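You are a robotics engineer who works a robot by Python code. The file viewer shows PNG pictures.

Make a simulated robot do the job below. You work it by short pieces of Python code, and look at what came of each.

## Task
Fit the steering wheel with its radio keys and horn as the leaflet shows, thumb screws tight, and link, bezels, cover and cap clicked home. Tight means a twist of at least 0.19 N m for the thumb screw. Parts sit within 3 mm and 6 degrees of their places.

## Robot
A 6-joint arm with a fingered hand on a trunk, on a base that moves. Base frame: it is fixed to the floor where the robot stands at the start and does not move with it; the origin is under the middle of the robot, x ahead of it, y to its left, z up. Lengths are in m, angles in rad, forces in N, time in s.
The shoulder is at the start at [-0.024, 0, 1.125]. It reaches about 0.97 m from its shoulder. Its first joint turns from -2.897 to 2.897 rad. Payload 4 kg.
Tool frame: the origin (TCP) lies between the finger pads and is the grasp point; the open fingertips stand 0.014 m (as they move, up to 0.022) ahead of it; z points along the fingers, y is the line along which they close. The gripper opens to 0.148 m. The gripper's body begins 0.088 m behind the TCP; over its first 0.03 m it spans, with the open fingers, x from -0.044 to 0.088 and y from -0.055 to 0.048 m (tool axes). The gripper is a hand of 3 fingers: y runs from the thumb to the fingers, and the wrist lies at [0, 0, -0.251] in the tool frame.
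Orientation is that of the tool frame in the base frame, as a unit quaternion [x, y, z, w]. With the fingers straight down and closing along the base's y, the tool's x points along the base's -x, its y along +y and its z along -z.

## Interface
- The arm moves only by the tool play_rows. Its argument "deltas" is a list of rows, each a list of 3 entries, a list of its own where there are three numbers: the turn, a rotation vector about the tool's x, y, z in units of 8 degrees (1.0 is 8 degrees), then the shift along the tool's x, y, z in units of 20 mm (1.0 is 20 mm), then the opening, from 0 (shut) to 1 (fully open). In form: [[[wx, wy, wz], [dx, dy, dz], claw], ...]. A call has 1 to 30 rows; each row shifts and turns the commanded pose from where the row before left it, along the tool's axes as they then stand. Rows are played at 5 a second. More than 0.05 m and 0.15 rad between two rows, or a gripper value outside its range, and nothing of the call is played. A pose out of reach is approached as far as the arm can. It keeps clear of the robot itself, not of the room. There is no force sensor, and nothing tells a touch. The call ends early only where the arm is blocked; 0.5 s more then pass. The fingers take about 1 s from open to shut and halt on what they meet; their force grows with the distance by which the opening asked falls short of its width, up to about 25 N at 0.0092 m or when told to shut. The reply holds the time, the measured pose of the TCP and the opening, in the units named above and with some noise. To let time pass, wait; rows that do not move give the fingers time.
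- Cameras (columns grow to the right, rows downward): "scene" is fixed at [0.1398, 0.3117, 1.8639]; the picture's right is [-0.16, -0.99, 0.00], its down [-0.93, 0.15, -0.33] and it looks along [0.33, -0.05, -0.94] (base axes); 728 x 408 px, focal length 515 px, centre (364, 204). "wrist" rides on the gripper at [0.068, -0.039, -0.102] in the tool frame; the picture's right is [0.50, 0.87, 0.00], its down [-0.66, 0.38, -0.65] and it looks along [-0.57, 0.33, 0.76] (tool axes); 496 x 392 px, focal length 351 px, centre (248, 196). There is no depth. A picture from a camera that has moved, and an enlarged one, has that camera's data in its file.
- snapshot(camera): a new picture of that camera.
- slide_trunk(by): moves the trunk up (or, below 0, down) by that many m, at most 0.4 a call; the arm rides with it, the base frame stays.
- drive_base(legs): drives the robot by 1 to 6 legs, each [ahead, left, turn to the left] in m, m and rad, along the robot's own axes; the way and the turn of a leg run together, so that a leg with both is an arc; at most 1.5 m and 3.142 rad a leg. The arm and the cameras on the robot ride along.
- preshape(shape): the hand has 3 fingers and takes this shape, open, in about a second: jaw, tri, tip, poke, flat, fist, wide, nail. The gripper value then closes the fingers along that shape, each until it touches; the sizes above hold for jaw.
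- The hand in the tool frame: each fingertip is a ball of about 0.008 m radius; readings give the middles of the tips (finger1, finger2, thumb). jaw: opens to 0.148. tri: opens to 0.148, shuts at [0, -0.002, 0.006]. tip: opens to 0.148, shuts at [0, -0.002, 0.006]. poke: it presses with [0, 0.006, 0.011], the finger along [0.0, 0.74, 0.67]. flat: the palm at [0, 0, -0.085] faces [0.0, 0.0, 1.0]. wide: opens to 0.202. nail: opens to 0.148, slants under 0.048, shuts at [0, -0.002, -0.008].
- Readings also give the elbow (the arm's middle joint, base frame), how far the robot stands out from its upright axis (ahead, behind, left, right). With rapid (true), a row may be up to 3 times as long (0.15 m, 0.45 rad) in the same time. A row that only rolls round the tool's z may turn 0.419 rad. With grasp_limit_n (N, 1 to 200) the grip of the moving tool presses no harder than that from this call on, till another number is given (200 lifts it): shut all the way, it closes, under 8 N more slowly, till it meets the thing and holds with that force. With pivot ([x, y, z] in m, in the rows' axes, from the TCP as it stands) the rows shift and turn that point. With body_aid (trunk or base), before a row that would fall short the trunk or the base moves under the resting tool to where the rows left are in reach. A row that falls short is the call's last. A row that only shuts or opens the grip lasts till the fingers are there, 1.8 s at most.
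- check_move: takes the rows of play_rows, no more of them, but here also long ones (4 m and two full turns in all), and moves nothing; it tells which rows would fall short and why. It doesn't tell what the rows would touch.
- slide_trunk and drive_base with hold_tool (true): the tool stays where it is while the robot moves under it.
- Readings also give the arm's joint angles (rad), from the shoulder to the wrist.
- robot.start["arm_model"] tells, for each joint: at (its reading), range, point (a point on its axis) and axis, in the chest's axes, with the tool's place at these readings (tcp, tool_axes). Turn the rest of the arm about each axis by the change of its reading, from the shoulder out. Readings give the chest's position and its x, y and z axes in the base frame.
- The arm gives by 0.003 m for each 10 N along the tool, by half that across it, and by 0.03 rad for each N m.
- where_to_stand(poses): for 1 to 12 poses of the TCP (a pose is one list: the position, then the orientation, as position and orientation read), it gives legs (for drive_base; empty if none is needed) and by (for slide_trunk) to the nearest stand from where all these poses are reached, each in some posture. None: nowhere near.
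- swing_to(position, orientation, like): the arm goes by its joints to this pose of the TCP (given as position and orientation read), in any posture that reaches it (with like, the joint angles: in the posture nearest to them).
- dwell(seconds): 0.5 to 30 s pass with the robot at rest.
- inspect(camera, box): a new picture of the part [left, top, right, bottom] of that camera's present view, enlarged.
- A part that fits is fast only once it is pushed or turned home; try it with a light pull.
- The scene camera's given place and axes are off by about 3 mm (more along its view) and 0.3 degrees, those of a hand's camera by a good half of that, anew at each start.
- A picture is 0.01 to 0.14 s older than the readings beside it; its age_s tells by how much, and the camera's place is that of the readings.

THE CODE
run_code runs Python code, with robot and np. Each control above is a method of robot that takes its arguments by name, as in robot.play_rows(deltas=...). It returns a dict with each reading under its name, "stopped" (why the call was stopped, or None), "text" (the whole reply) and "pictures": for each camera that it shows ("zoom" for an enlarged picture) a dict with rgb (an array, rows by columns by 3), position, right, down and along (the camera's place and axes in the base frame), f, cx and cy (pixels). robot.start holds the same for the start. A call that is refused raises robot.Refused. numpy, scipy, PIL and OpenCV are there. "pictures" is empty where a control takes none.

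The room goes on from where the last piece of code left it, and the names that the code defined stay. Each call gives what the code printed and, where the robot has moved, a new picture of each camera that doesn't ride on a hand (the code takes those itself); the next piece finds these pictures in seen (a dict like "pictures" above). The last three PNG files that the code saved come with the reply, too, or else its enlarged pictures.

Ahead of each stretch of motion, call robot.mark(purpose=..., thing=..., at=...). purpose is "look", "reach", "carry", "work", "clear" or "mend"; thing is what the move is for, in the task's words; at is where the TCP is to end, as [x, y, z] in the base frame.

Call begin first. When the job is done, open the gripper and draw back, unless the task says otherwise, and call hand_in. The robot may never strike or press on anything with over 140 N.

Request:
begin()

```text
The code runs in /workdir/runs/start0.
time_s: 0.0
position: [0.3406, -0.0619, 1.0908]
orientation: [0.0, 1.0, 0.001, 0.0]
width: 0.1478
shape: jaw
fingertips: [[0.0709, 0.0415, 0.0058], [-0.0705, 0.0408, 0.0064], [0.0002, -0.0815, 0.0064]]
joint angles: [0.185, -0.075, 0.0, 2.091, 0.03, 0.995, -1.77]
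elbow: [0.0366, -0.0035, 1.4945]
trunk travel left (down, up): [-0.275, 0.042]
robot x, y, heading: [-0.0022, -0.0032, -0.001]
stands out: [0.423, 0.278, 0.343, 0.26]
chest position: [-0.0531, -0.0004, 1.1293]
chest axes: [[0.9912, 0.0, -0.1322], [0.0, 1.0, 0.0], [0.1322, 0.0, 0.9912]]
at 0 s; pictures: scene
```

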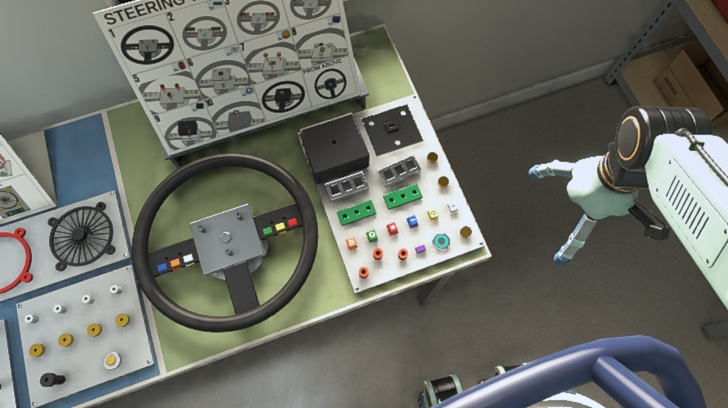

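```python
print(robot.start.keys())
for k,v in robot.start.items():
    if k!='pictures': print(k, v)
from PIL import Image
def save(p,name): Image.fromarray(np.asarray(p['rgb']).astype(np.uint8)).save(name)
r=robot.inspect(camera='scene',box=[90,0,380,165]); print(r['text']); save(r['pictures']['zoom'],'a.png')
print({k:v for k,v in r['pictures']['zoom'].items() if k!='rgb'}, r['pictures']['zoom']['rgb'].shape)
r=robot.inspect(camera='scene',box=[290,90,500,300]); save(r['pictures']['zoom'],'b.png')
r=robot.inspect(camera='scene',box=[125,145,325,340]); save(r['pictures']['zoom'],'c.png')
```

```text
dict_keys(['stopped', 'text', 'time_s', 'position', 'orientation', 'width', 'shape', 'fingertips', 'joint angles', 'elbow', 'trunk travel left (down, up)', 'robot x, y, heading', 'stands out', 'chest position', 'chest axes', 'pictures', 'arm_model'])
stopped None
text time_s: 0.0
position: [0.3406, -0.0619, 1.0908]
orientation: [0.0, 1.0, 0.001, 0.0]
width: 0.1478
shape: jaw
fingertips: [[0.0709, 0.0415, 0.0058], [-0.0705, 0.0408, 0.0064], [0.0002, -0.0815, 0.0064]]
joint angles: [0.185, -0.075, 0.0, 2.091, 0.03, 0.995, -1.77]
elbow: [0.0366, -0.0035, 1.4945]
trunk travel left (down, up): [-0.275, 0.042]
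robot x, y, heading: [-0.0022, -0.0032, -0.001]
stands out: [0.423, 0.278, 0.343, 0.26]
chest position: [-0.0531, -0.0004, 1.1293]
chest axes: [[0.9912, 0.0, -0.1322], [0.0, 1.0, 0.0], [0.1322, 0.0, 0.9912]]
time_s 0.0
position [0.3406, -0.0619, 1.0908]
orientation [0.0, 1.0, 0.001, 0.0]
width 0.1478
shape jaw
fingertips [[0.0709, 0.0415, 0.0058], [-0.0705, 0.0408, 0.0064], [0.0002, -0.0815, 0.0064]]
joint angles [0.185, -0.075, 0.0, 2.091, 0.03, 0.995, -1.77]
elbow [0.0366, -0.0035, 1.4945]
trunk travel left (down, up) [-0.275, 0.042]
robot x, y, heading [-0.0022, -0.0032, -0.001]
stands out [0.423, 0.278, 0.343, 0.26]
chest position [-0.0531, -0.0004, 1.1293]
chest axes [[0.9912, 0.0, -0.1322], [0.0, 1.0, 0.0], [0.1322, 0.0, 0.9912]]
arm_model {'at': [0.18553, -0.07435, 0.0, 2.09003, 0.02897, 0.99571, -1.77046], 'range': [[-2.86234, 2.86234], [-1.46608, 2.05949], [0.0, 0.0], [0.03491, 2.56563], [-2.86234, 2.86234], [-2.00713, 2.00713], [-3.00197, 3.00197]], 'point': [[0.03, 0.0, -0.1675], [0.03, 0.0, 0.0], [0.0218, 0.0015, 0.112], [0.0399, -0.0019, 0.3762], [0.1541, -0.0233, 0.3629], [0.3626, -0.0624, 0.2618], [0.3719, -0.0624, 0.1924]], 'axis': [[0.0, 0.0, -1.0], [0.1844, 0.9829, 0.0], [0.0, 0.0, 0.0], [0.1844, 0.9829, 0.0], [0.8872, -0.1664, -0.4304], [0.1966, 0.9801, 0.0262], [0.1322, -0.0001, -0.9912]], 'slides': [False, False, False, False, False, False, False], 'tcp': [0.3957, -0.0624, 0.0133], 'tool_axes': [[-0.9912, -0.0001, -0.1322], [-0.0001, 1.0, -0.0001], [0.1322, -0.0001, -0.9912]]}
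2.47 times; it has an f, cx and cy of its own
{'position': array([0.1398, 0.3117, 1.8639]), 'right': array([-0.1636, -0.9865,  0.    ]), 'down': array([-0.93  ,  0.1542, -0.3335]), 'along': array([ 0.329 , -0.0546, -0.9427]), 'f': 1272.7, 'cx': 683.0, 'cy': 504.4, 'age_s': 0.133} (408, 728, 3)
at 0 s; pictures: a.png, b.png, c.png
```

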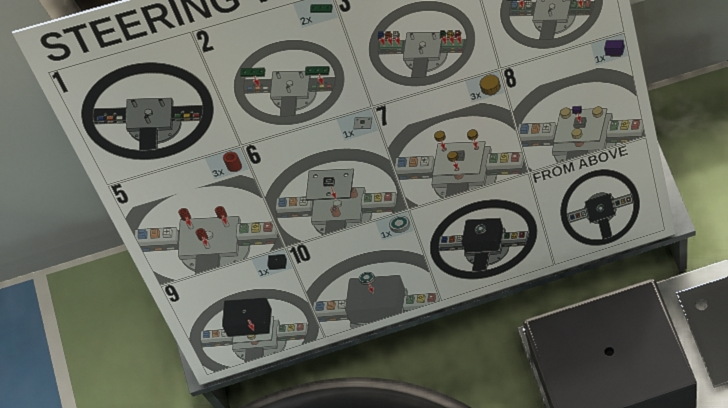

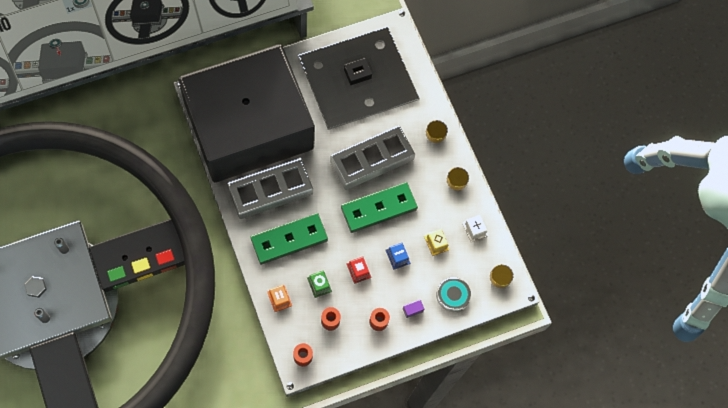

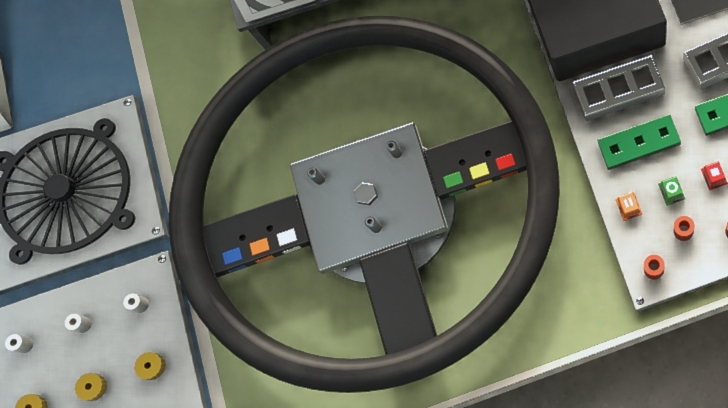

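```python
def zoom(cam,box,name=None):
    r=robot.inspect(camera=cam,box=box); p=r['pictures']['zoom']
    if name: save(p,name)
    return p
zoom('scene',[105,10,235,80],'a.png')
zoom('scene',[225,0,355,70],'b.png')
zoom('scene',[125,50,255,125],'c.png')
```

```text
at 0 s; pictures: a.png, b.png, c.png
```

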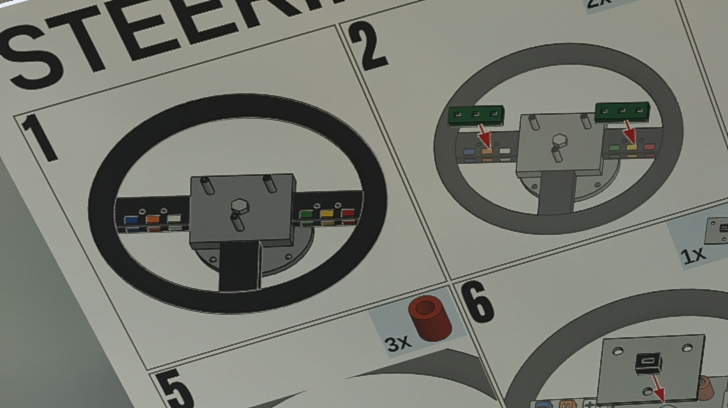

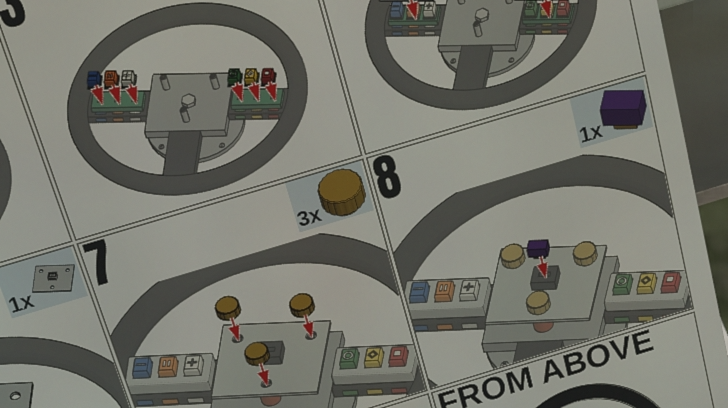

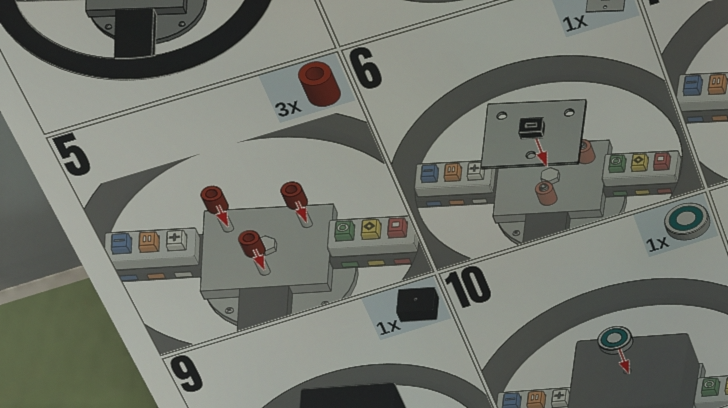

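```python
zoom('scene',[235,25,365,100],'a.png')
zoom('scene',[145,90,275,160],'b.png')
zoom('scene',[245,55,370,125],'c.png')
```

```text
at 0 s; pictures: a.png, b.png, c.png
```

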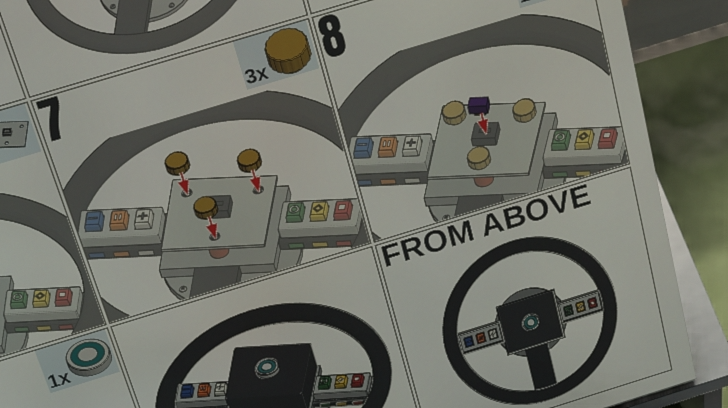

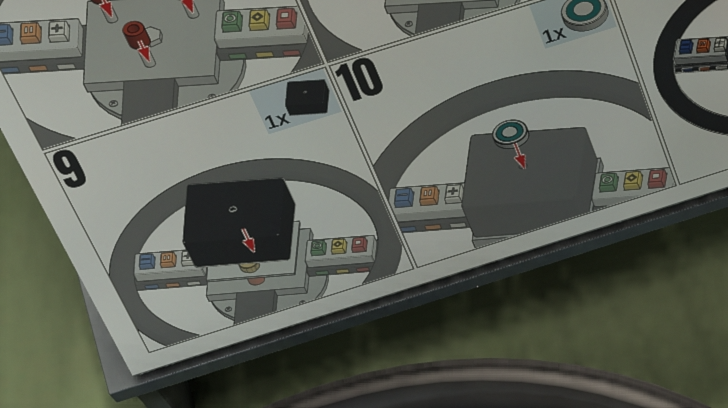

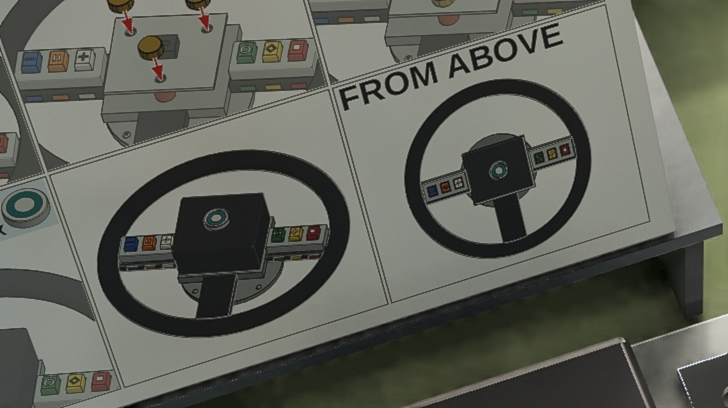

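```python
zoom('scene',[335,220,455,290],'a.png')
zoom('scene',[315,160,435,230],'b.png')
zoom('scene',[385,185,505,255],'c.png')
```

```text
at 0 s; pictures: a.png, b.png, c.png
```

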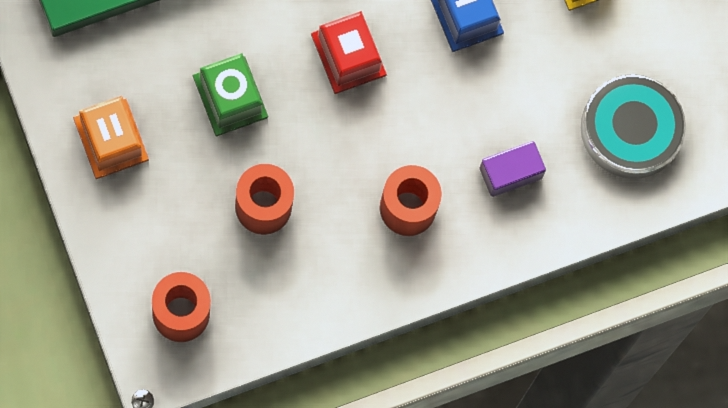

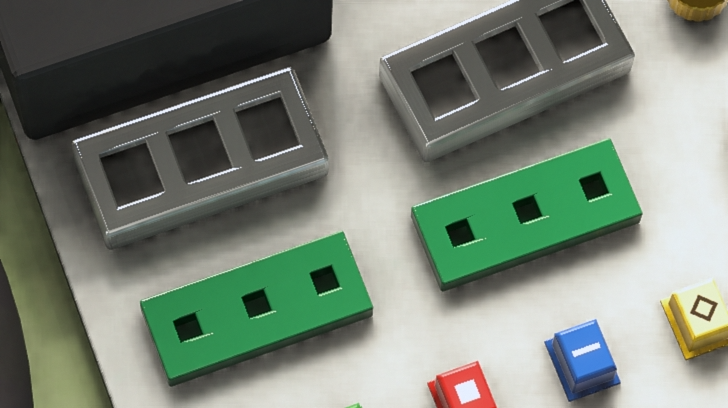

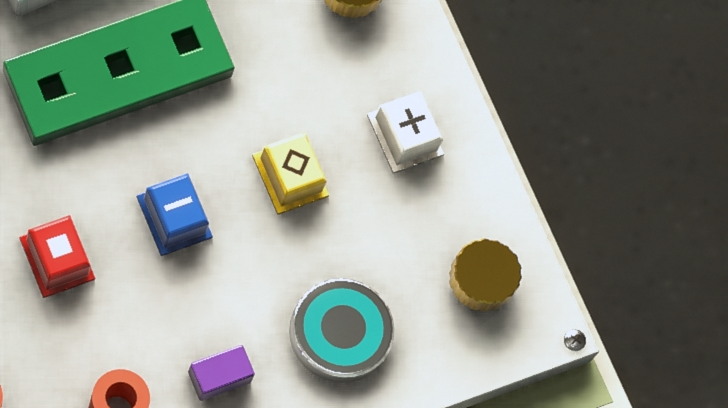

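```python
zoom('scene',[140,215,260,285],'a.png')
zoom('scene',[200,195,320,265],'b.png')
zoom('scene',[295,100,435,185],'c.png')
```

```text
at 0 s; pictures: a.png, b.png, c.png
```

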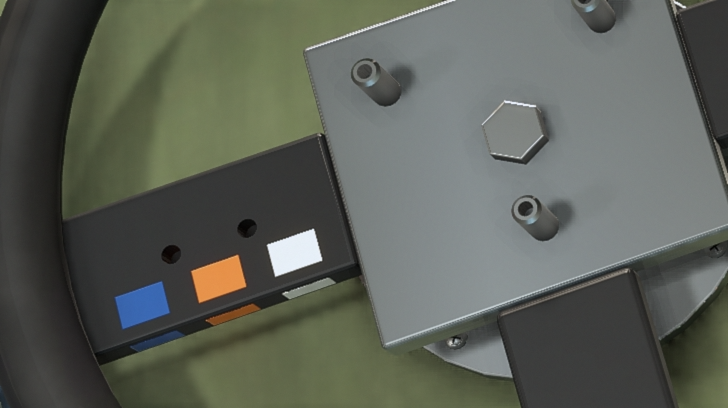

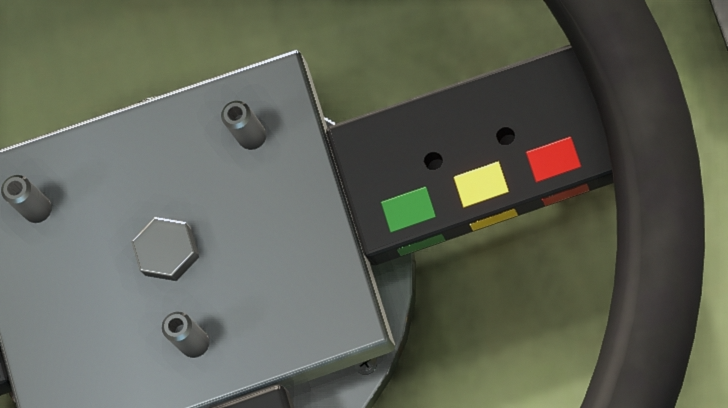

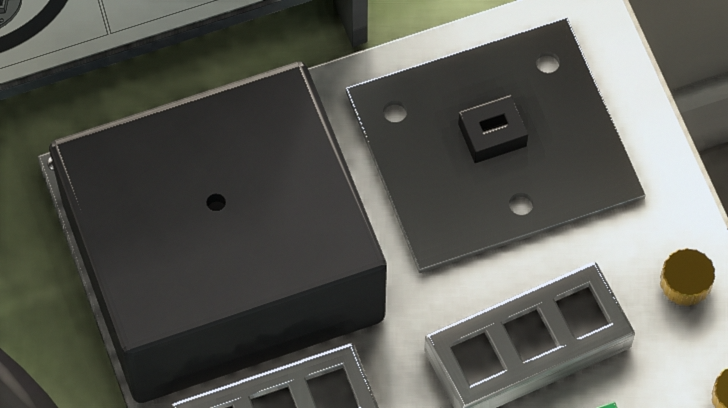

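```python
r=robot.snapshot(camera='wrist'); w0=r['pictures']['wrist']; save(w0,'a.png')
print({k:v for k,v in w0.items() if k!='rgb'})
s0=robot.snapshot(camera='scene')['pictures']['scene']
def ray(p,u,v):
    d=np.array(p['along'])+np.array(p['right'])*(u-p['cx'])/p['f']+np.array(p['down'])*(v-p['cy'])/p['f']
    return np.array(p['position'],float),d/np.linalg.norm(d)
def hit(p,u,v,z):
    o,d=ray(p,u,v); return o+d*(z-o[2])/d[2]
def proj(p,X):
    d=np.array(X)-np.array(p['position']); z=d@p['along']
    return np.array([p['cx']+p['f']*(d@p['right'])/z,p['cy']+p['f']*(d@p['down'])/z])
for z in (0.75,0.85):
    for n,(u,v) in dict(hub=(226,237),trayA=(357,290),trayB=(486,246),trayC=(417,97),trayD=(300,131),tabC=(490,258),tabL=(90,400),leaf=(170,160),leafR=(365,97)).items(): print(z,n,hit(s0,u,v,z).round(3))
```

```text
{'position': array([ 0.2717, -0.1021,  1.1918]), 'right': array([-5.003e-01,  8.659e-01, -4.000e-04]), 'down': array([0.6553, 0.3789, 0.6534]), 'along': array([ 0.5659,  0.3266, -0.757 ]), 'f': 350.7, 'cx': 248.0, 'cy': 196.0, 'age_s': 0.119}
0.75 hub [0.502 0.566 0.75 ]
0.75 trayA [0.336 0.294 0.75 ]
0.75 trayB [ 0.386 -0.005  0.75 ]
0.75 trayC [0.785 0.072 0.75 ]
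0.75 trayD [0.738 0.369 0.75 ]
0.75 tabC [ 0.358 -0.007  0.75 ]
0.75 tabL [0.204 0.863 0.75 ]
0.75 leaf [0.713 0.682 0.75 ]
0.75 leafR [0.806 0.199 0.75 ]
0.85 hub [0.469 0.543 0.85 ]
0.85 trayA [0.318 0.296 0.85 ]
0.85 trayB [0.364 0.023 0.85 ]
0.85 trayC [0.727 0.093 0.85 ]
0.85 trayD [0.685 0.364 0.85 ]
0.85 tabC [0.338 0.021 0.85 ]
0.85 tabL [0.199 0.813 0.85 ]
0.85 leaf [0.661 0.649 0.85 ]
0.85 leafR [0.746 0.209 0.85 ]
at 0 s; pictures: a.png
```

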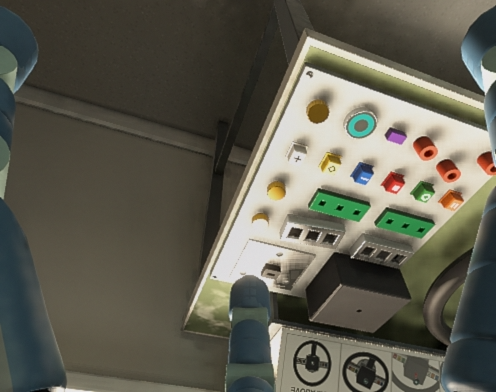

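```python
wa=zoom('wrist',[275,55,415,175],'a.png')
wb=zoom('wrist',[365,115,496,230],'b.png')
wc=zoom('wrist',[225,180,425,335],'c.png')
for p in (wa,wb,wc): print(p['rgb'].shape,p['f'],p['cx'],p['cy'])
```

```text
(392, 496, 3) 1145.6 -68.9 460.6
(392, 496, 3) 1195.4 -349.4 276.1
(392, 496, 3) 869.7 57.0 43.5
at 0 s; pictures: a.png, b.png, c.png
```

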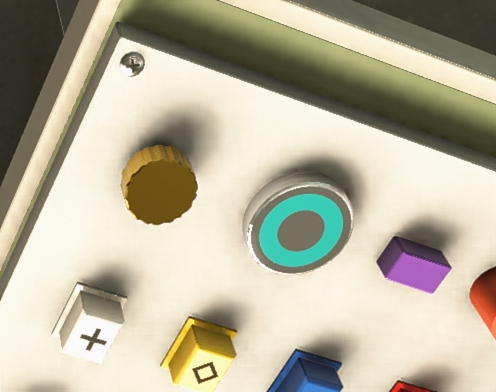

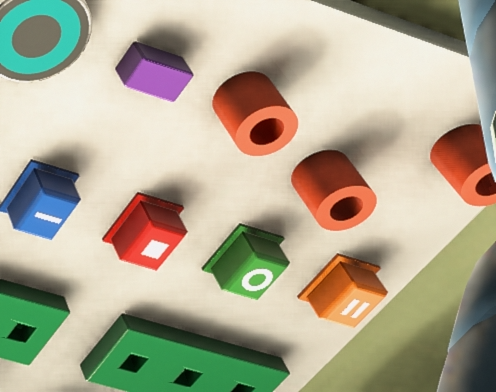

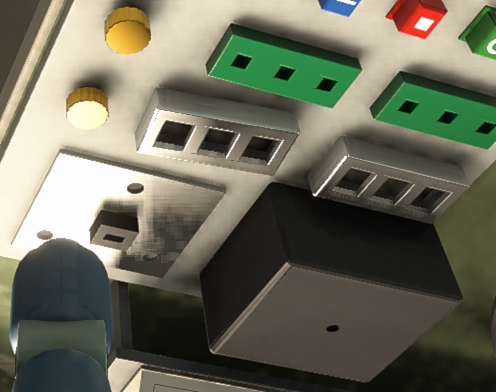

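```python
sa=zoom('scene',[335,220,455,290]); sb=zoom('scene',[315,160,435,230]); sc=zoom('scene',[385,185,505,255])
sd=zoom('scene',[140,215,260,285]); se=zoom('scene',[200,195,320,265]); sf=zoom('scene',[295,100,435,185])
def tri(*obs):
    A=np.zeros((3,3));b=np.zeros(3);R=[]
    for p,u,v in obs:
        o,d=ray(p,u,v);M=np.eye(3)-np.outer(d,d);A+=M;b+=M@o;R.append((o,M))
    X=np.linalg.solve(A,b)
    return X,[float(np.linalg.norm(M@(X-o))) for o,M in R]
np.set_printoptions(precision=4,suppress=True,linewidth=150)
pts=dict(
 trayscrew=((sc,574,340),(wa,132,63)),
 thumb1=((sc,486,272),(wa,160,192)),
 cap=((sc,343,327),(wa,301,230)),
 link=((sc,221,368),(wa,413,270)),
 white=((sc,412,121),(wa,93,340)),
 yellow=((sc,296,162),(wa,205,373)),
 blue=((sc,177,205),(wb,48,217)),
 red=((sa,351,42),(wb,155,249)),
 green=((sa,231,84),(wb,257,280)),
 orange=((sa,110,127),(wb,356,308)),
 sp1=((sa,412,194),(wb,266,131)),
 sp2=((sa,265,192),(wb,345,207)),
 boardR_h1=((sb,594,186),(wc,241,61)),
 boardR_h2=((sb,527,209),(wc,284,73)),
 boardR_h3=((sb,459,232),(wc,327,85)),
 boardL_h1=((sb,325,280),(wc,408,107)),
 boardL_h2=((sb,257,303),(wc,448,118)),
 coverhole=((sf,216,202),(wc,333,328)),
 covercornerNR=((sf,384,262),(wc,288,263)),
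 covercornerNL=((sf,121,349),(wc,461,298)),
 platehole_n=((sf,520,204),(wc,135,188)),
 platehole_r=((sf,547,63),(wc,44,235)),
 socket=((sf,493,123),(wc,114,238)),
 thumb3=((sf,687,272),(wc,87,113)),
 bezR_mid=((sf,528,335),(wc,216,140)),
)
P={}
for k,o in pts.items():
    X,e=tri(*o);P[k]=X;print(k,X,np.round(e,4))
```

```text
trayscrew [0.3702 0.0265 0.8279] [0.0056 0.0056]
thumb1 [0.3969 0.0556 0.8423] [0.005 0.005]
cap [0.3858 0.1089 0.8386] [0.0056 0.0056]
link [0.378  0.1544 0.839 ] [0.0057 0.0057]
white [0.4565 0.07   0.8437] [0.0047 0.0047]
yellow [0.4472 0.1145 0.8453] [0.005 0.005]
blue [0.4382 0.1595 0.8455] [0.0051 0.0051]
red [0.4292 0.2035 0.8472] [0.0054 0.0054]
green [0.4206 0.2479 0.8482] [0.0055 0.0055]
orange [0.4116 0.2922 0.8488] [0.0059 0.0059]
sp1 [0.37   0.1928 0.8532] [0.0055 0.0055]
sp2 [0.3787 0.2428 0.8534] [0.0057 0.0057]
boardR_h1 [0.502  0.1435 0.8385] [0.005 0.005]
boardR_h2 [0.4969 0.1693 0.8391] [0.005 0.005]
boardR_h3 [0.4916 0.1954 0.8401] [0.0052 0.0052]
boardL_h1 [0.481  0.2462 0.8412] [0.0052 0.0052]
boardL_h2 [0.4757 0.2718 0.8422] [0.0055 0.0055]
coverhole [0.6188 0.2965 0.8938] [0.0049 0.0049]
covercornerNR [0.5803 0.2288 0.8916] [0.0043 0.0043]
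covercornerNL [0.5577 0.3461 0.8906] [0.0053 0.0053]
platehole_n [0.6267 0.1569 0.8315] [0.0042 0.0042]
platehole_r [0.6982 0.1306 0.8312] [0.0035 0.0035]
socket [0.6636 0.1637 0.8442] [0.0042 0.0042]
thumb3 [0.5764 0.0899 0.8404] [0.0043 0.0043]
bezR_mid [0.5565 0.1668 0.8421] [0.0046 0.0046]
at 0 s; pictures: 025_zoom.png, 026_zoom.png, 027_zoom.png
```

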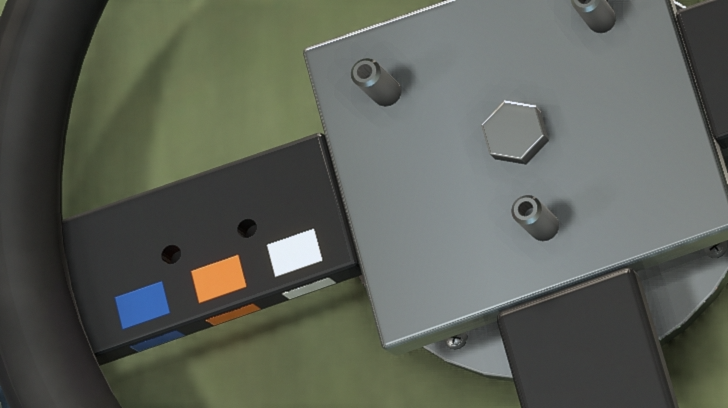

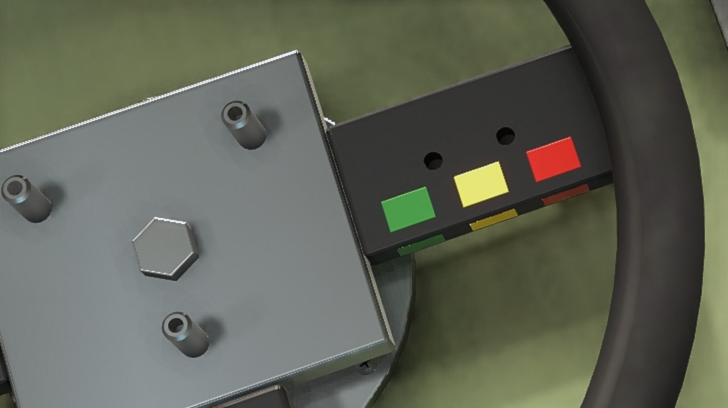

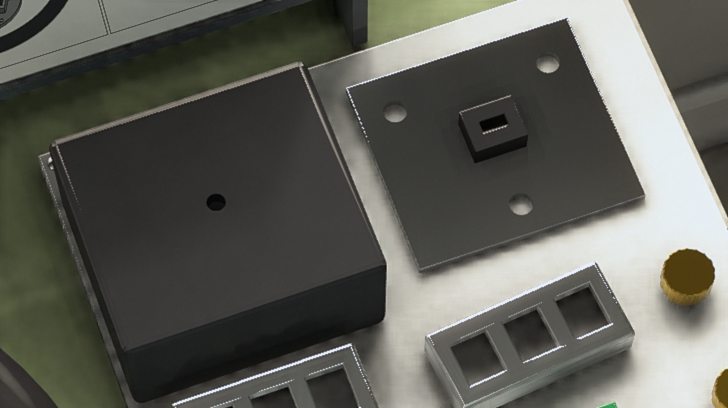

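```python
from scipy.spatial.transform import Rotation as Rot
def Rdown(a):
    # tool pointing down, tool y (thumb->fingers) at heading a
    y=np.array([np.cos(a),np.sin(a),0]);z=np.array([0,0,-1.]);return np.column_stack([np.cross(y,z),y,z])
def quat(R): return Rot.from_matrix(R).as_quat().tolist()
for z in (0.86,0.88,0.90):
    L=[hit(sd,171,254,z),hit(sd,247,228,z),hit(se,433,160,z),hit(se,505,135,z)]
    d=L[0]-L[3]
    print(z,np.array(L)[:,:2].round(4).tolist(),'pitch',np.linalg.norm(L[0]-L[1]),np.linalg.norm(L[2]-L[3]),'ang',np.arctan2(-d[0],d[1]), 'marks',np.linalg.norm(hit(sd,142,305,z)-hit(sd,294,252,z))/2,np.linalg.norm(hit(se,408,209,z)-hit(se,554,159,z))/2)
print('board pitch',np.linalg.norm(hit(sb,594,186,.835)-hit(sb,459,232,.835))/2)
d=hit(sa,110,127,.845)-hit(sc,412,121,.845);print('tray ang',np.arctan2(-d[0],d[1]))
q=quat(Rdown(0.195))
poses=[[0.664,0.164,0.84]+q,[0.664,0.164,0.98]+q,[0.40,0.056,0.84]+q,[0.43,0.67,0.88]+q,[0.43,0.67,0.98]+q,[0.34,0.28,0.85]+q,[0.62,0.30,1.02]+q,[0.47,0.54,1.05]+q]
r=robot.where_to_stand(poses=poses);print(r)
zoom('wrist',[150,0,400,340],'a.png'); zoom('scene',[380,230,728,408],'b.png')
```

```text
0.86 [[0.4406, 0.6602], [0.4455, 0.6342], [0.4815, 0.4459], [0.4866, 0.4199]] pitch 0.02653179711781673 0.02641787866099476 ang 0.18907073040026082 marks 0.026459007837506276 0.026634122317312915
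0.88 [[0.4346, 0.6533], [0.4394, 0.6277], [0.4747, 0.4432], [0.4797, 0.4178]] pitch 0.026003222616017452 0.02589157367721167 ang 0.18907073040026087 marks 0.02593188346580577 0.02610350926188285
0.9 [[0.4286, 0.6463], [0.4333, 0.6213], [0.4679, 0.4405], [0.4727, 0.4156]] pitch 0.025474648114217978 0.025365268693428446 ang 0.18907073040026104 marks 0.025404759094105254 0.025572896206452755
board pitch 0.026489245613190163
tray ang 0.18736716221146213
{'stopped': None, 'text': 'legs: [[0.075, 0.225, 0.0]]\nby: 0.0', 'legs': [[0.075, 0.225, 0.0]], 'by': 0.0, 'pictures': {}}
at 0 s; pictures: scene, a.png, b.png
```

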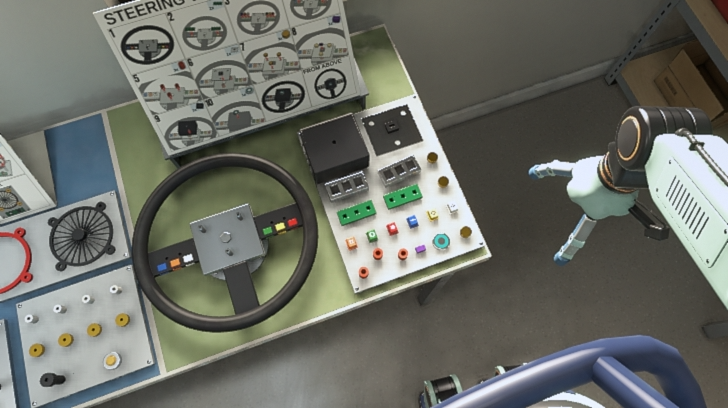

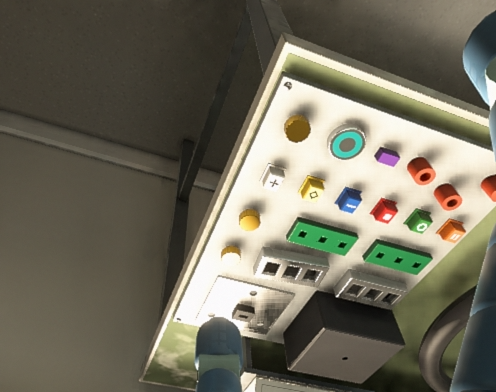

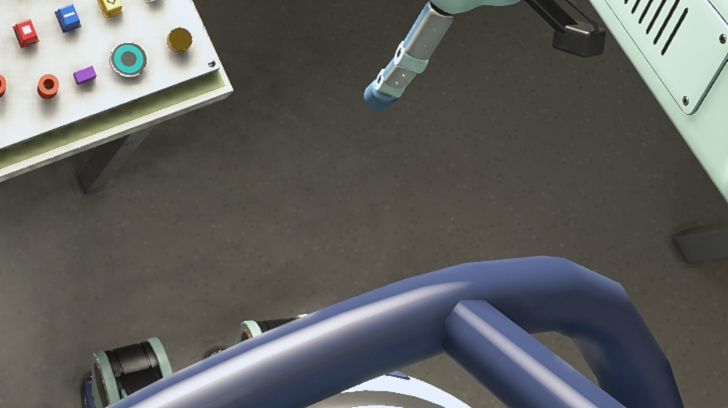

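```python
import pickle,os,cv2
tiles=[]
for x0 in range(120,500,100):
    for y0 in range(90,335,56):
        b=[x0,y0,x0+121,y0+68]
        tiles.append((b,robot.inspect(camera='scene',box=b)['pictures']['zoom']))
pickle.dump(dict(tiles=tiles,s0=s0,w0=w0,wa=wa,wb=wb,wc=wc),open('start.pkl','wb'))
rs=[robot.snapshot(camera='wrist') for i in range(6)]
print(rs[0].keys()); print(np.array([r['pictures']['wrist']['position'] for r in rs]))
print(np.array([r['pictures']['wrist']['along'] for r in rs]))
robot.mark(purpose='reach',thing='key boards on the tray',at=[0.396,0.264,1.09])
r=robot.drive_base(legs=[[0.0745,0.2545,0.19]]); print(r['text'])
w1=robot.snapshot(camera='wrist')['pictures']['wrist']; save(w1,'a.png')
```

```text
dict_keys(['stopped', 'text', 'taken', 'pictures'])
[[ 0.2717 -0.1021  1.1918]
 [ 0.2717 -0.1021  1.1918]
 [ 0.2717 -0.1021  1.1918]
 [ 0.2717 -0.1021  1.1918]
 [ 0.2717 -0.1021  1.1918]
 [ 0.2717 -0.1021  1.1918]]
[[ 0.5659  0.3266 -0.757 ]
 [ 0.5659  0.3266 -0.757 ]
 [ 0.5659  0.3266 -0.757 ]
 [ 0.5659  0.3266 -0.757 ]
 [ 0.5659  0.3266 -0.757 ]
 [ 0.5659  0.3266 -0.757 ]]
time_s: 3.1
position: [0.3969, 0.2578, 1.0895]
orientation: [-0.091, 0.996, 0.0, 0.0]
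width: 0.1478
shape: jaw
fingertips: [[0.0709, 0.0415, 0.0058], [-0.0705, 0.0408, 0.0064], [0.0002, -0.0815, 0.0064]]
joint angles: [0.185, -0.075, 0.0, 2.091, 0.03, 0.997, -1.77]
elbow: [0.0869, 0.2618, 1.4982]
trunk travel left (down, up): [-0.275, 0.042]
robot x, y, heading: [0.0451, 0.2596, 0.18]
stands out: [0.423, 0.278, 0.343, 0.26]
chest position: [-0.0015, 0.2486, 1.1304]
chest axes: [[0.9746, 0.1808, -0.1323], [-0.1825, 0.9832, -0.0002], [0.1301, 0.0244, 0.9912]]
at 3 s; pictures: scene, a.png
```

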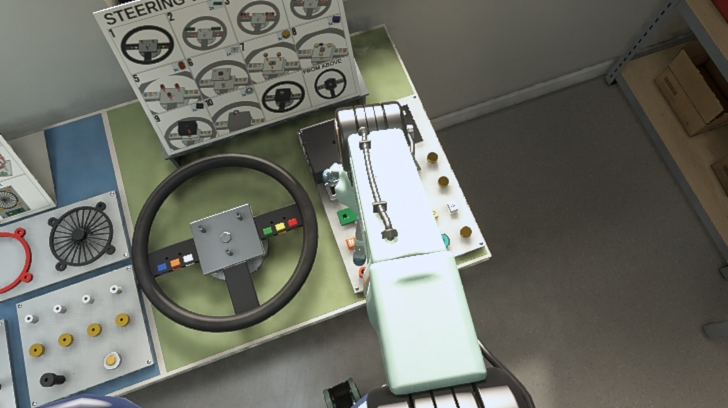

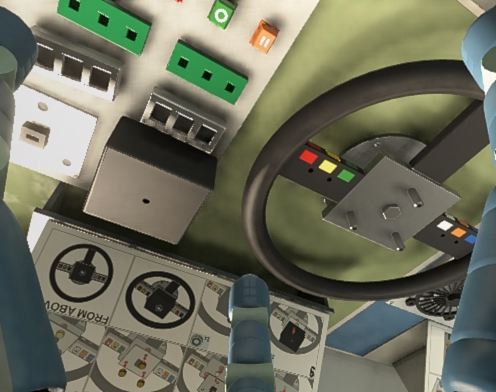

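```python
import time
def mosaic(cam,box=None,S=4):
    W,H=(496,392) if cam=='wrist' else (728,408)
    base=robot.snapshot(camera=cam)['pictures'][cam]
    if box is None: box=[0,0,W,H]
    x0,y0,x1,y1=box
    out=np.zeros((int((y1-y0)*S),int((x1-x0)*S),3),np.uint8)
    f=base['f']*S; cx=(base['cx']-x0)*S; cy=(base['cy']-y0)*S
    tw,th=W/S,H/S
    nx=int(np.ceil((x1-x0)/(tw-3)));ny=int(np.ceil((y1-y0)/(th-3)))
    if x1-x0<=tw: nx=1
    if y1-y0<=th: ny=1
    for xs in np.linspace(x0,max(x0,x1-tw),nx):
        for ys in np.linspace(y0,max(y0,y1-th),ny):
            xs=min(xs,W-tw);ys=min(ys,H-th)
            b=[int(round(xs)),int(round(ys)),int(round(xs+tw)),int(round(ys+th))]
            p=robot.inspect(camera=cam,box=b)['pictures']['zoom']
            k=f/p['f']
            # pixel centres at +0.5
            M=np.array([[k,0,cx-k*p['cx']+0.5*k-0.5],[0,k,cy-k*p['cy']+0.5*k-0.5]])
            w=cv2.warpAffine(np.asarray(p['rgb']).astype(np.uint8),M,out.shape[1::-1],flags=cv2.INTER_LINEAR,borderMode=cv2.BORDER_REPLICATE)
            m=cv2.warpAffine(np.full(p['rgb'].shape[:2],255,np.uint8),M,out.shape[1::-1],flags=cv2.INTER_NEAREST)>0
            out[m]=w[m]
    d={k:np.array(base[k],float) for k in('position','right','down','along')}
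    d.update(rgb=out,f=f,cx=cx,cy=cy,cam=cam)
    return d
t=time.time()
V={}
V['v1']=mosaic('wrist',S=4); print(time.time()-t)
last=r
save(V['v1'],'a.png')
def camtool(p,r):
    R=Rot.from_quat(r['orientation']).as_matrix()
    return R.T@(p['position']-np.array(r['position'])), R.T@np.column_stack([p['right'],p['down'],p['along']])
print(camtool(w1,r),camtool(w0,robot.start)); print(r['orientation'],r['position'])
```

```text
12.165182113647461
(array([ 0.0671, -0.0392, -0.1019]), array([[ 0.5011, -0.6537, -0.5671],
       [ 0.8654,  0.3791,  0.3275],
       [ 0.0009, -0.655 ,  0.7557]])) (array([ 0.0689, -0.04  , -0.1011]), array([[ 0.5003, -0.6553, -0.5659],
       [ 0.8659,  0.3802,  0.3251],
       [ 0.0021, -0.6526,  0.7577]]))
[-0.091, 0.996, 0.0, 0.0] [0.3969, 0.2578, 1.0895]
at 3 s; pictures: a.png
```

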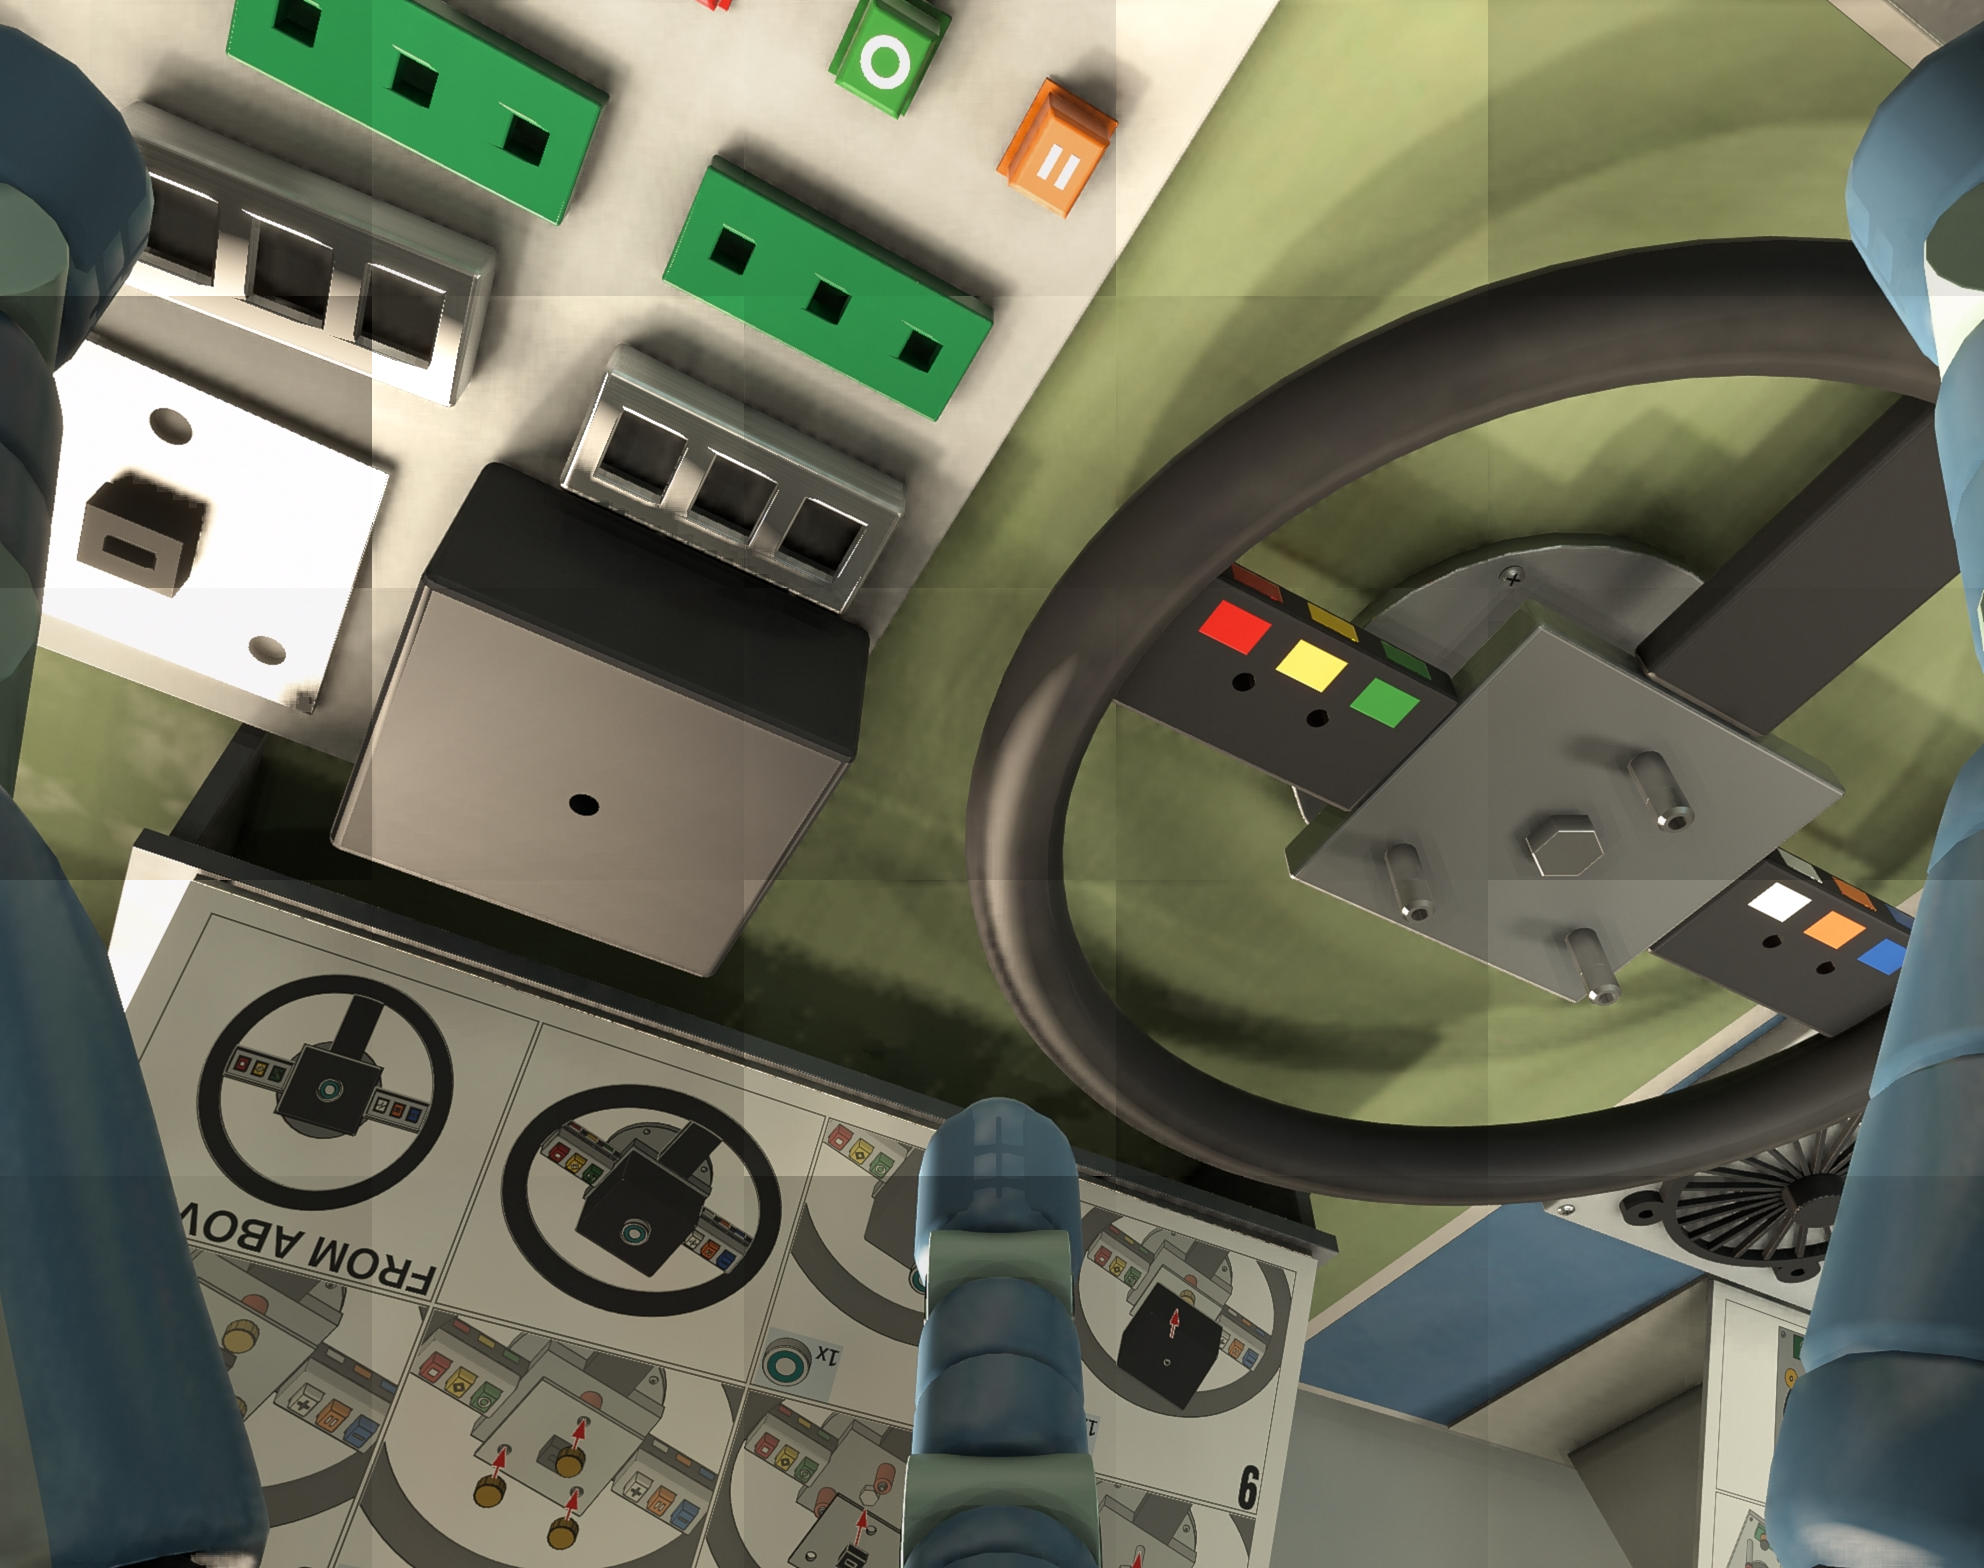

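```python
from scipy.optimize import least_squares
TH=0.188
Rt=Rot.from_rotvec([0,0,TH]).as_matrix()   # table axes in base
def T2B(p): return Rt@np.array(p,float)
def B2T(p): return Rt.T@np.array(p,float)
v1=V['v1']
obs=[] # (point, view, pic, u, v)
for k,o in pts.items():
    obs.append((k,'s',)+o[0]); obs.append((k,'v0',)+o[1])
for k,u,v in [('green',885,62),('orange',1058,166),('boardR_h2',414,78),('boardR_h3',526,140),('boardL_h1',732,250),('boardL_h2',829,301),('boardL_h3',920,350),('coverhole',584,804),('platehole_n',171,426),('socket',129,551),('platehole_l',267,650),
  ('mred',1235,627),('myel',1312,666),('mgrn',1385,703),('mwht',1780,902),('morg',1834,930),('hR1',1243,682),('hR2',1317,718),('hL1',1772,942),('hL2',1825,968),('studR',1419,914),('studL',1607,997),('studN',1677,823),('hex',1567,853),('hubNR',1541,627),('hubNL',1843,793),('hubFR',1291,877)]:
    obs.append((k,'v1',v1,u,v))
for k,p,u,v in [('boardL_h3',sb,188,328),('platehole_l',sf,395,112),('mred',se,554,159),('myel',se,481,184),('mgrn',se,408,209),('mwht',sd,294,252),('morg',sd,219,279),('hR1',se,505,135),('hR2',se,433,160),('hL1',sd,247,228),('hL2',sd,171,254),('studR',se,235,112),('studL',sd,365,71),('studN',sd,526,207),('hex',sd,513,129),('hubNR',se,393,345),('hubNL',sd,383,345),('hubFR',se,297,51)]:
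    obs.append((k,'s',p,u,v))
names=sorted({o[0] for o in obs})
def adj(p,e):
    Rc=np.column_stack([p['right'],p['down'],p['along']]);U,_,Vt=np.linalg.svd(Rc);Rc=U@Vt
    R2=Rc@Rot.from_rotvec(e[3:6]).as_matrix()
    q=dict(p);q.update(position=np.array(p['position'])+Rc@e[:3],right=R2[:,0],down=R2[:,1],along=R2[:,2]);return q
X0=np.array([tri(*[o[2:] for o in obs if o[0]==n])[0] for n in names])
def res(x):
    es,ew,e0,e1=x[:24].reshape(4,6);X=x[24:].reshape(-1,3);out=[]
    for n,vw,p,u,v in obs:
        e={'s':es,'v0':ew+e0,'v1':ew+e1}[vw]
        out+=list((proj(adj(p,e),X[names.index(n)])-[u,v])/1.0)
    out+=list(es/[.003,.003,.006,.005,.005,.005])+list(ew/[.0017,.0017,.003,.003,.003,.003])+list(e0/([.0007]*3+[.0015]*3))+list(e1/([.0007]*3+[.0015]*3))
    return np.array(out)
s=least_squares(res,np.r_[np.zeros(24),X0.ravel()],loss='soft_l1',x_scale=1e-3)
print(s.x[:24].reshape(4,6)); print(np.sqrt(np.mean(s.fun**2)))
X=s.x[24:].reshape(-1,3)
for n,x in zip(names,X): print(n,B2T(x))
print([(o[0],o[1],s.fun[2*i:2*i+2].round(1)) for i,o in enumerate(obs) if np.abs(s.fun[2*i:2*i+2]).max()>1.5])
E0=s.x[:24].reshape(4,6)
```

```text
[[ 0.0008  0.0014 -0.0008 -0.0057  0.0038  0.0004]
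 [ 0.0002  0.0008  0.0018 -0.0003 -0.0023  0.0023]
 [-0.0004  0.0002  0.0004 -0.0005 -0.0015  0.0005]
 [ 0.0004 -0.0001 -0.0003  0.0004  0.0006 -0.0001]]
0.5862056245203084
bezR_mid [0.5707 0.0565 0.8472]
blue [0.4552 0.0717 0.8495]
boardL_h1 [0.5135 0.1483 0.8442]
boardL_h2 [0.5133 0.1744 0.8447]
boardL_h3 [0.5136 0.2005 0.8438]
boardR_h1 [0.5135 0.044  0.8437]
boardR_h2 [0.5134 0.0701 0.8437]
boardR_h3 [0.5136 0.0964 0.8441]
cap [0.3948 0.0325 0.8428]
covercornerNL [0.6076 0.2313 0.8922]
covercornerNR [0.6062 0.1124 0.8947]
coverhole [0.6571 0.1712 0.8961]
green [0.4555 0.1616 0.8504]
hL1 [0.5419 0.5329 0.876 ]
hL2 [0.5421 0.559  0.8757]
hR1 [0.5421 0.3188 0.8752]
hR2 [0.542  0.3447 0.8753]
hex [0.542  0.4387 0.8824]
hubFR [0.5966 0.3776 0.8752]
hubNL [0.4873 0.5003 0.8745]
hubNR [0.4856 0.3755 0.8785]
link [0.3961 0.0783 0.8422]
mgrn [0.528  0.3579 0.8756]
morg [0.528  0.5458 0.876 ]
mred [0.5278 0.3055 0.8758]
mwht [0.5281 0.5201 0.8759]
myel [0.5278 0.3318 0.8758]
orange [0.4554 0.2066 0.8505]
platehole_l [0.6994 0.0717 0.8391]
platehole_n [0.6363 0.0338 0.8374]
platehole_r [ 0.6998 -0.0049  0.8377]
red [0.4552 0.1165 0.8503]
socket [0.6733 0.0333 0.8497]
sp1 [0.3958 0.1174 0.8556]
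sp2 [0.4139 0.1647 0.8552]
studL [0.5715 0.4767 0.9015]
studN [0.5078 0.4387 0.9015]
studR [0.572  0.4008 0.901 ]
thumb1 [ 0.3951 -0.0214  0.8482]
thumb3 [ 0.5743 -0.0219  0.8475]
trayscrew [ 0.3638 -0.0446  0.8339]
white [ 0.455  -0.0188  0.8504]
yellow [0.4551 0.0262 0.8505]
[('hubNR', 's', array([-0.2, -7.2]))]
at 3 s; pictures: none, as the robot has not moved
```

```python
class S: pass
def Rq(q): return Rot.from_quat(q).as_matrix()
def RT(h): return Rdown(TH+h)     # heading h of tool y, in the table frame
S.p=np.array(last['position']); S.R=Rdown(np.pi/2+0.183); S.claw=1.0; S.h=np.pi/2+0.183-TH; S.last=last
LOG=[]
def rows_from(poses):
    p,R=S.p.copy(),S.R.copy();rows=[]
    for p2,R2,c in poses:
        d=R.T@(p2-p);w=Rot.from_matrix(R.T@R2).as_rotvec()
        rows.append([(w/np.radians(8)).tolist(),(d/0.02).tolist(),float(np.clip(c,0,1))]);p,R=p2,R2
    return rows
def play(poses,quiet=False,**kw):
    for i in range(0,len(poses),30):
        ch=poses[i:i+30]
        r=robot.play_rows(deltas=rows_from(ch),**kw)
        S.p,S.R,S.claw=ch[-1][0].copy(),ch[-1][1].copy(),ch[-1][2];S.last=r
        LOG.append((S.p.copy(),S.R.copy(),{k:v for k,v in r.items() if k!='pictures'}))
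        if r['stopped']: print('STOPPED',r['stopped'],r['text']);break
    if not quiet: show()
    return r
def show():
    r=S.last
    dR=Rt.T@Rot.from_matrix(Rq(r['orientation'])@S.R.T).as_rotvec()
    print('t',r['time_s'],'cmd',B2T(S.p),'meas-cmd mm',(1000*B2T(np.array(r['position'])-S.p)).round(1),'rot mrad',(1000*dR).round(1),'w',r['width'],'tips',(1000*np.array(r['fingertips'])).round(1).tolist(),'j',r['joint angles'])
def curve(way,blend):
    way=[np.array(w,float) for w in way];out=[way[0]]
    for i in range(1,len(way)-1):
        a,b,c=way[i-1],way[i],way[i+1]
        l1,l2=np.linalg.norm(b-a),np.linalg.norm(c-b)
        k1=min(blend,l1*(0.5 if i>1 else 0.6));k2=min(blend,l2*(0.5 if i<len(way)-2 else 0.6))
        A=b+(a-b)/l1*k1;C=b+(c-b)/l2*k2
        for t in np.linspace(0,1,15): out.append((1-t)**2*A+2*t*(1-t)*b+t*t*C)
    out.append(way[-1]);out=np.array(out)
    s=np.r_[0,np.cumsum(np.linalg.norm(np.diff(out,axis=0),axis=1))]
    return out,s
def plan(way,h=None,claw=None,vmax=0.04,acc=0.012,v0=0.004,v1=0.004,blend=0.04,turn=(0.1,0.9),grip=(0.0,0.8),tilt=None):
    """way: points in table frame; h: final heading"""
    if h is None: h=S.h
    if claw is None: claw=S.claw
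    out,s=curve([B2T(S.p)]+list(way),blend);L=s[-1]
    Rend=RT(h) if tilt is None else Rot.from_rotvec(T2B(tilt)).as_matrix()@RT(h)
    rest=Rot.from_matrix(Rend@(Rot.from_rotvec([0,0,h-S.h]).as_matrix()@S.R).T).as_rotvec()
    ss=np.linspace(0,L,400)
    def fr(x,ab): 
        return np.clip((x/max(L,1e-9)-ab[0])/(ab[1]-ab[0]),0,1)
    v=np.minimum(vmax,np.minimum(np.sqrt(v0**2+2*acc*ss),np.sqrt(v1**2+2*acc*(L-ss))))
    dh=np.abs(np.gradient(fr(ss,turn),ss)*(h-S.h))+1e-9
    v=np.minimum(v,0.135/dh)
    tt=np.r_[0,np.cumsum(np.diff(ss)/(0.5*(v[1:]+v[:-1])))]
    n=max(1,int(np.ceil(tt[-1])));poses=[]
    for t in np.linspace(0,tt[-1],n+1)[1:]:
        x=np.interp(t,tt,ss);p=np.array([np.interp(x,s,out[:,k]) for k in range(3)]);f=fr(x,turn)
        R=Rot.from_rotvec(rest*f).as_matrix()@Rot.from_rotvec([0,0,(h-S.h)*f]).as_matrix()@S.R
        poses.append((T2B(p),R,S.claw+(claw-S.claw)*fr(x,grip)))
    return poses,h
def go(way,kw={},check=False,quiet=False,**a):
    poses,h=plan(way,**a)
    if check: print(len(poses),robot.check_move(deltas=rows_from(poses[:30]))['text']);return
    r=play(poses,quiet=quiet,**kw);S.h=h;return r
def cl(r_mm): return 2*(r_mm-8)/148.
def view(name,box=None,S_=4,fn='a.png'):
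    p=mosaic('wrist',box,S_);p['r']={k:v for k,v in S.last.items() if k!='pictures'};p['cmd']=(S.p.copy(),S.R.copy());V[name]=p
    if fn: save(p,fn)
    return p
V['v1']['r']={k:v for k,v in last.items() if k!='pictures'}
tgt=[0.5212,0.1744,0.895]
go([[0.515,0.1744,0.98],tgt],h=0,claw=cl(37),check=True)
robot.mark(purpose='reach',thing='first key board',at=T2B([0.5212,0.1744,0.848]).tolist())
go([[0.515,0.1744,0.98],tgt],h=0,claw=cl(37),turn=(0,0.85))
view('v2')
```

```text
15 every row is in reach
fingertips at the last pose, as now bent (base frame): [[0.506, 0.347, 0.89], [0.533, 0.207, 0.89], [0.399, 0.254, 0.89]]
t 6.6 cmd [0.5212 0.1744 0.895 ] meas-cmd mm [-0.9  1.3  1.6] rot mrad [ 0.   0.  -2.6] w 0.0577 tips [[31.7, 18.5, 6.0], [-32.4, 18.4, 5.6], [0.6, -37.0, 5.9]] j [0.15, 0.445, 0.0, 2.002, 0.037, 0.567, -0.182]
at 7 s; pictures: scene, a.png
```

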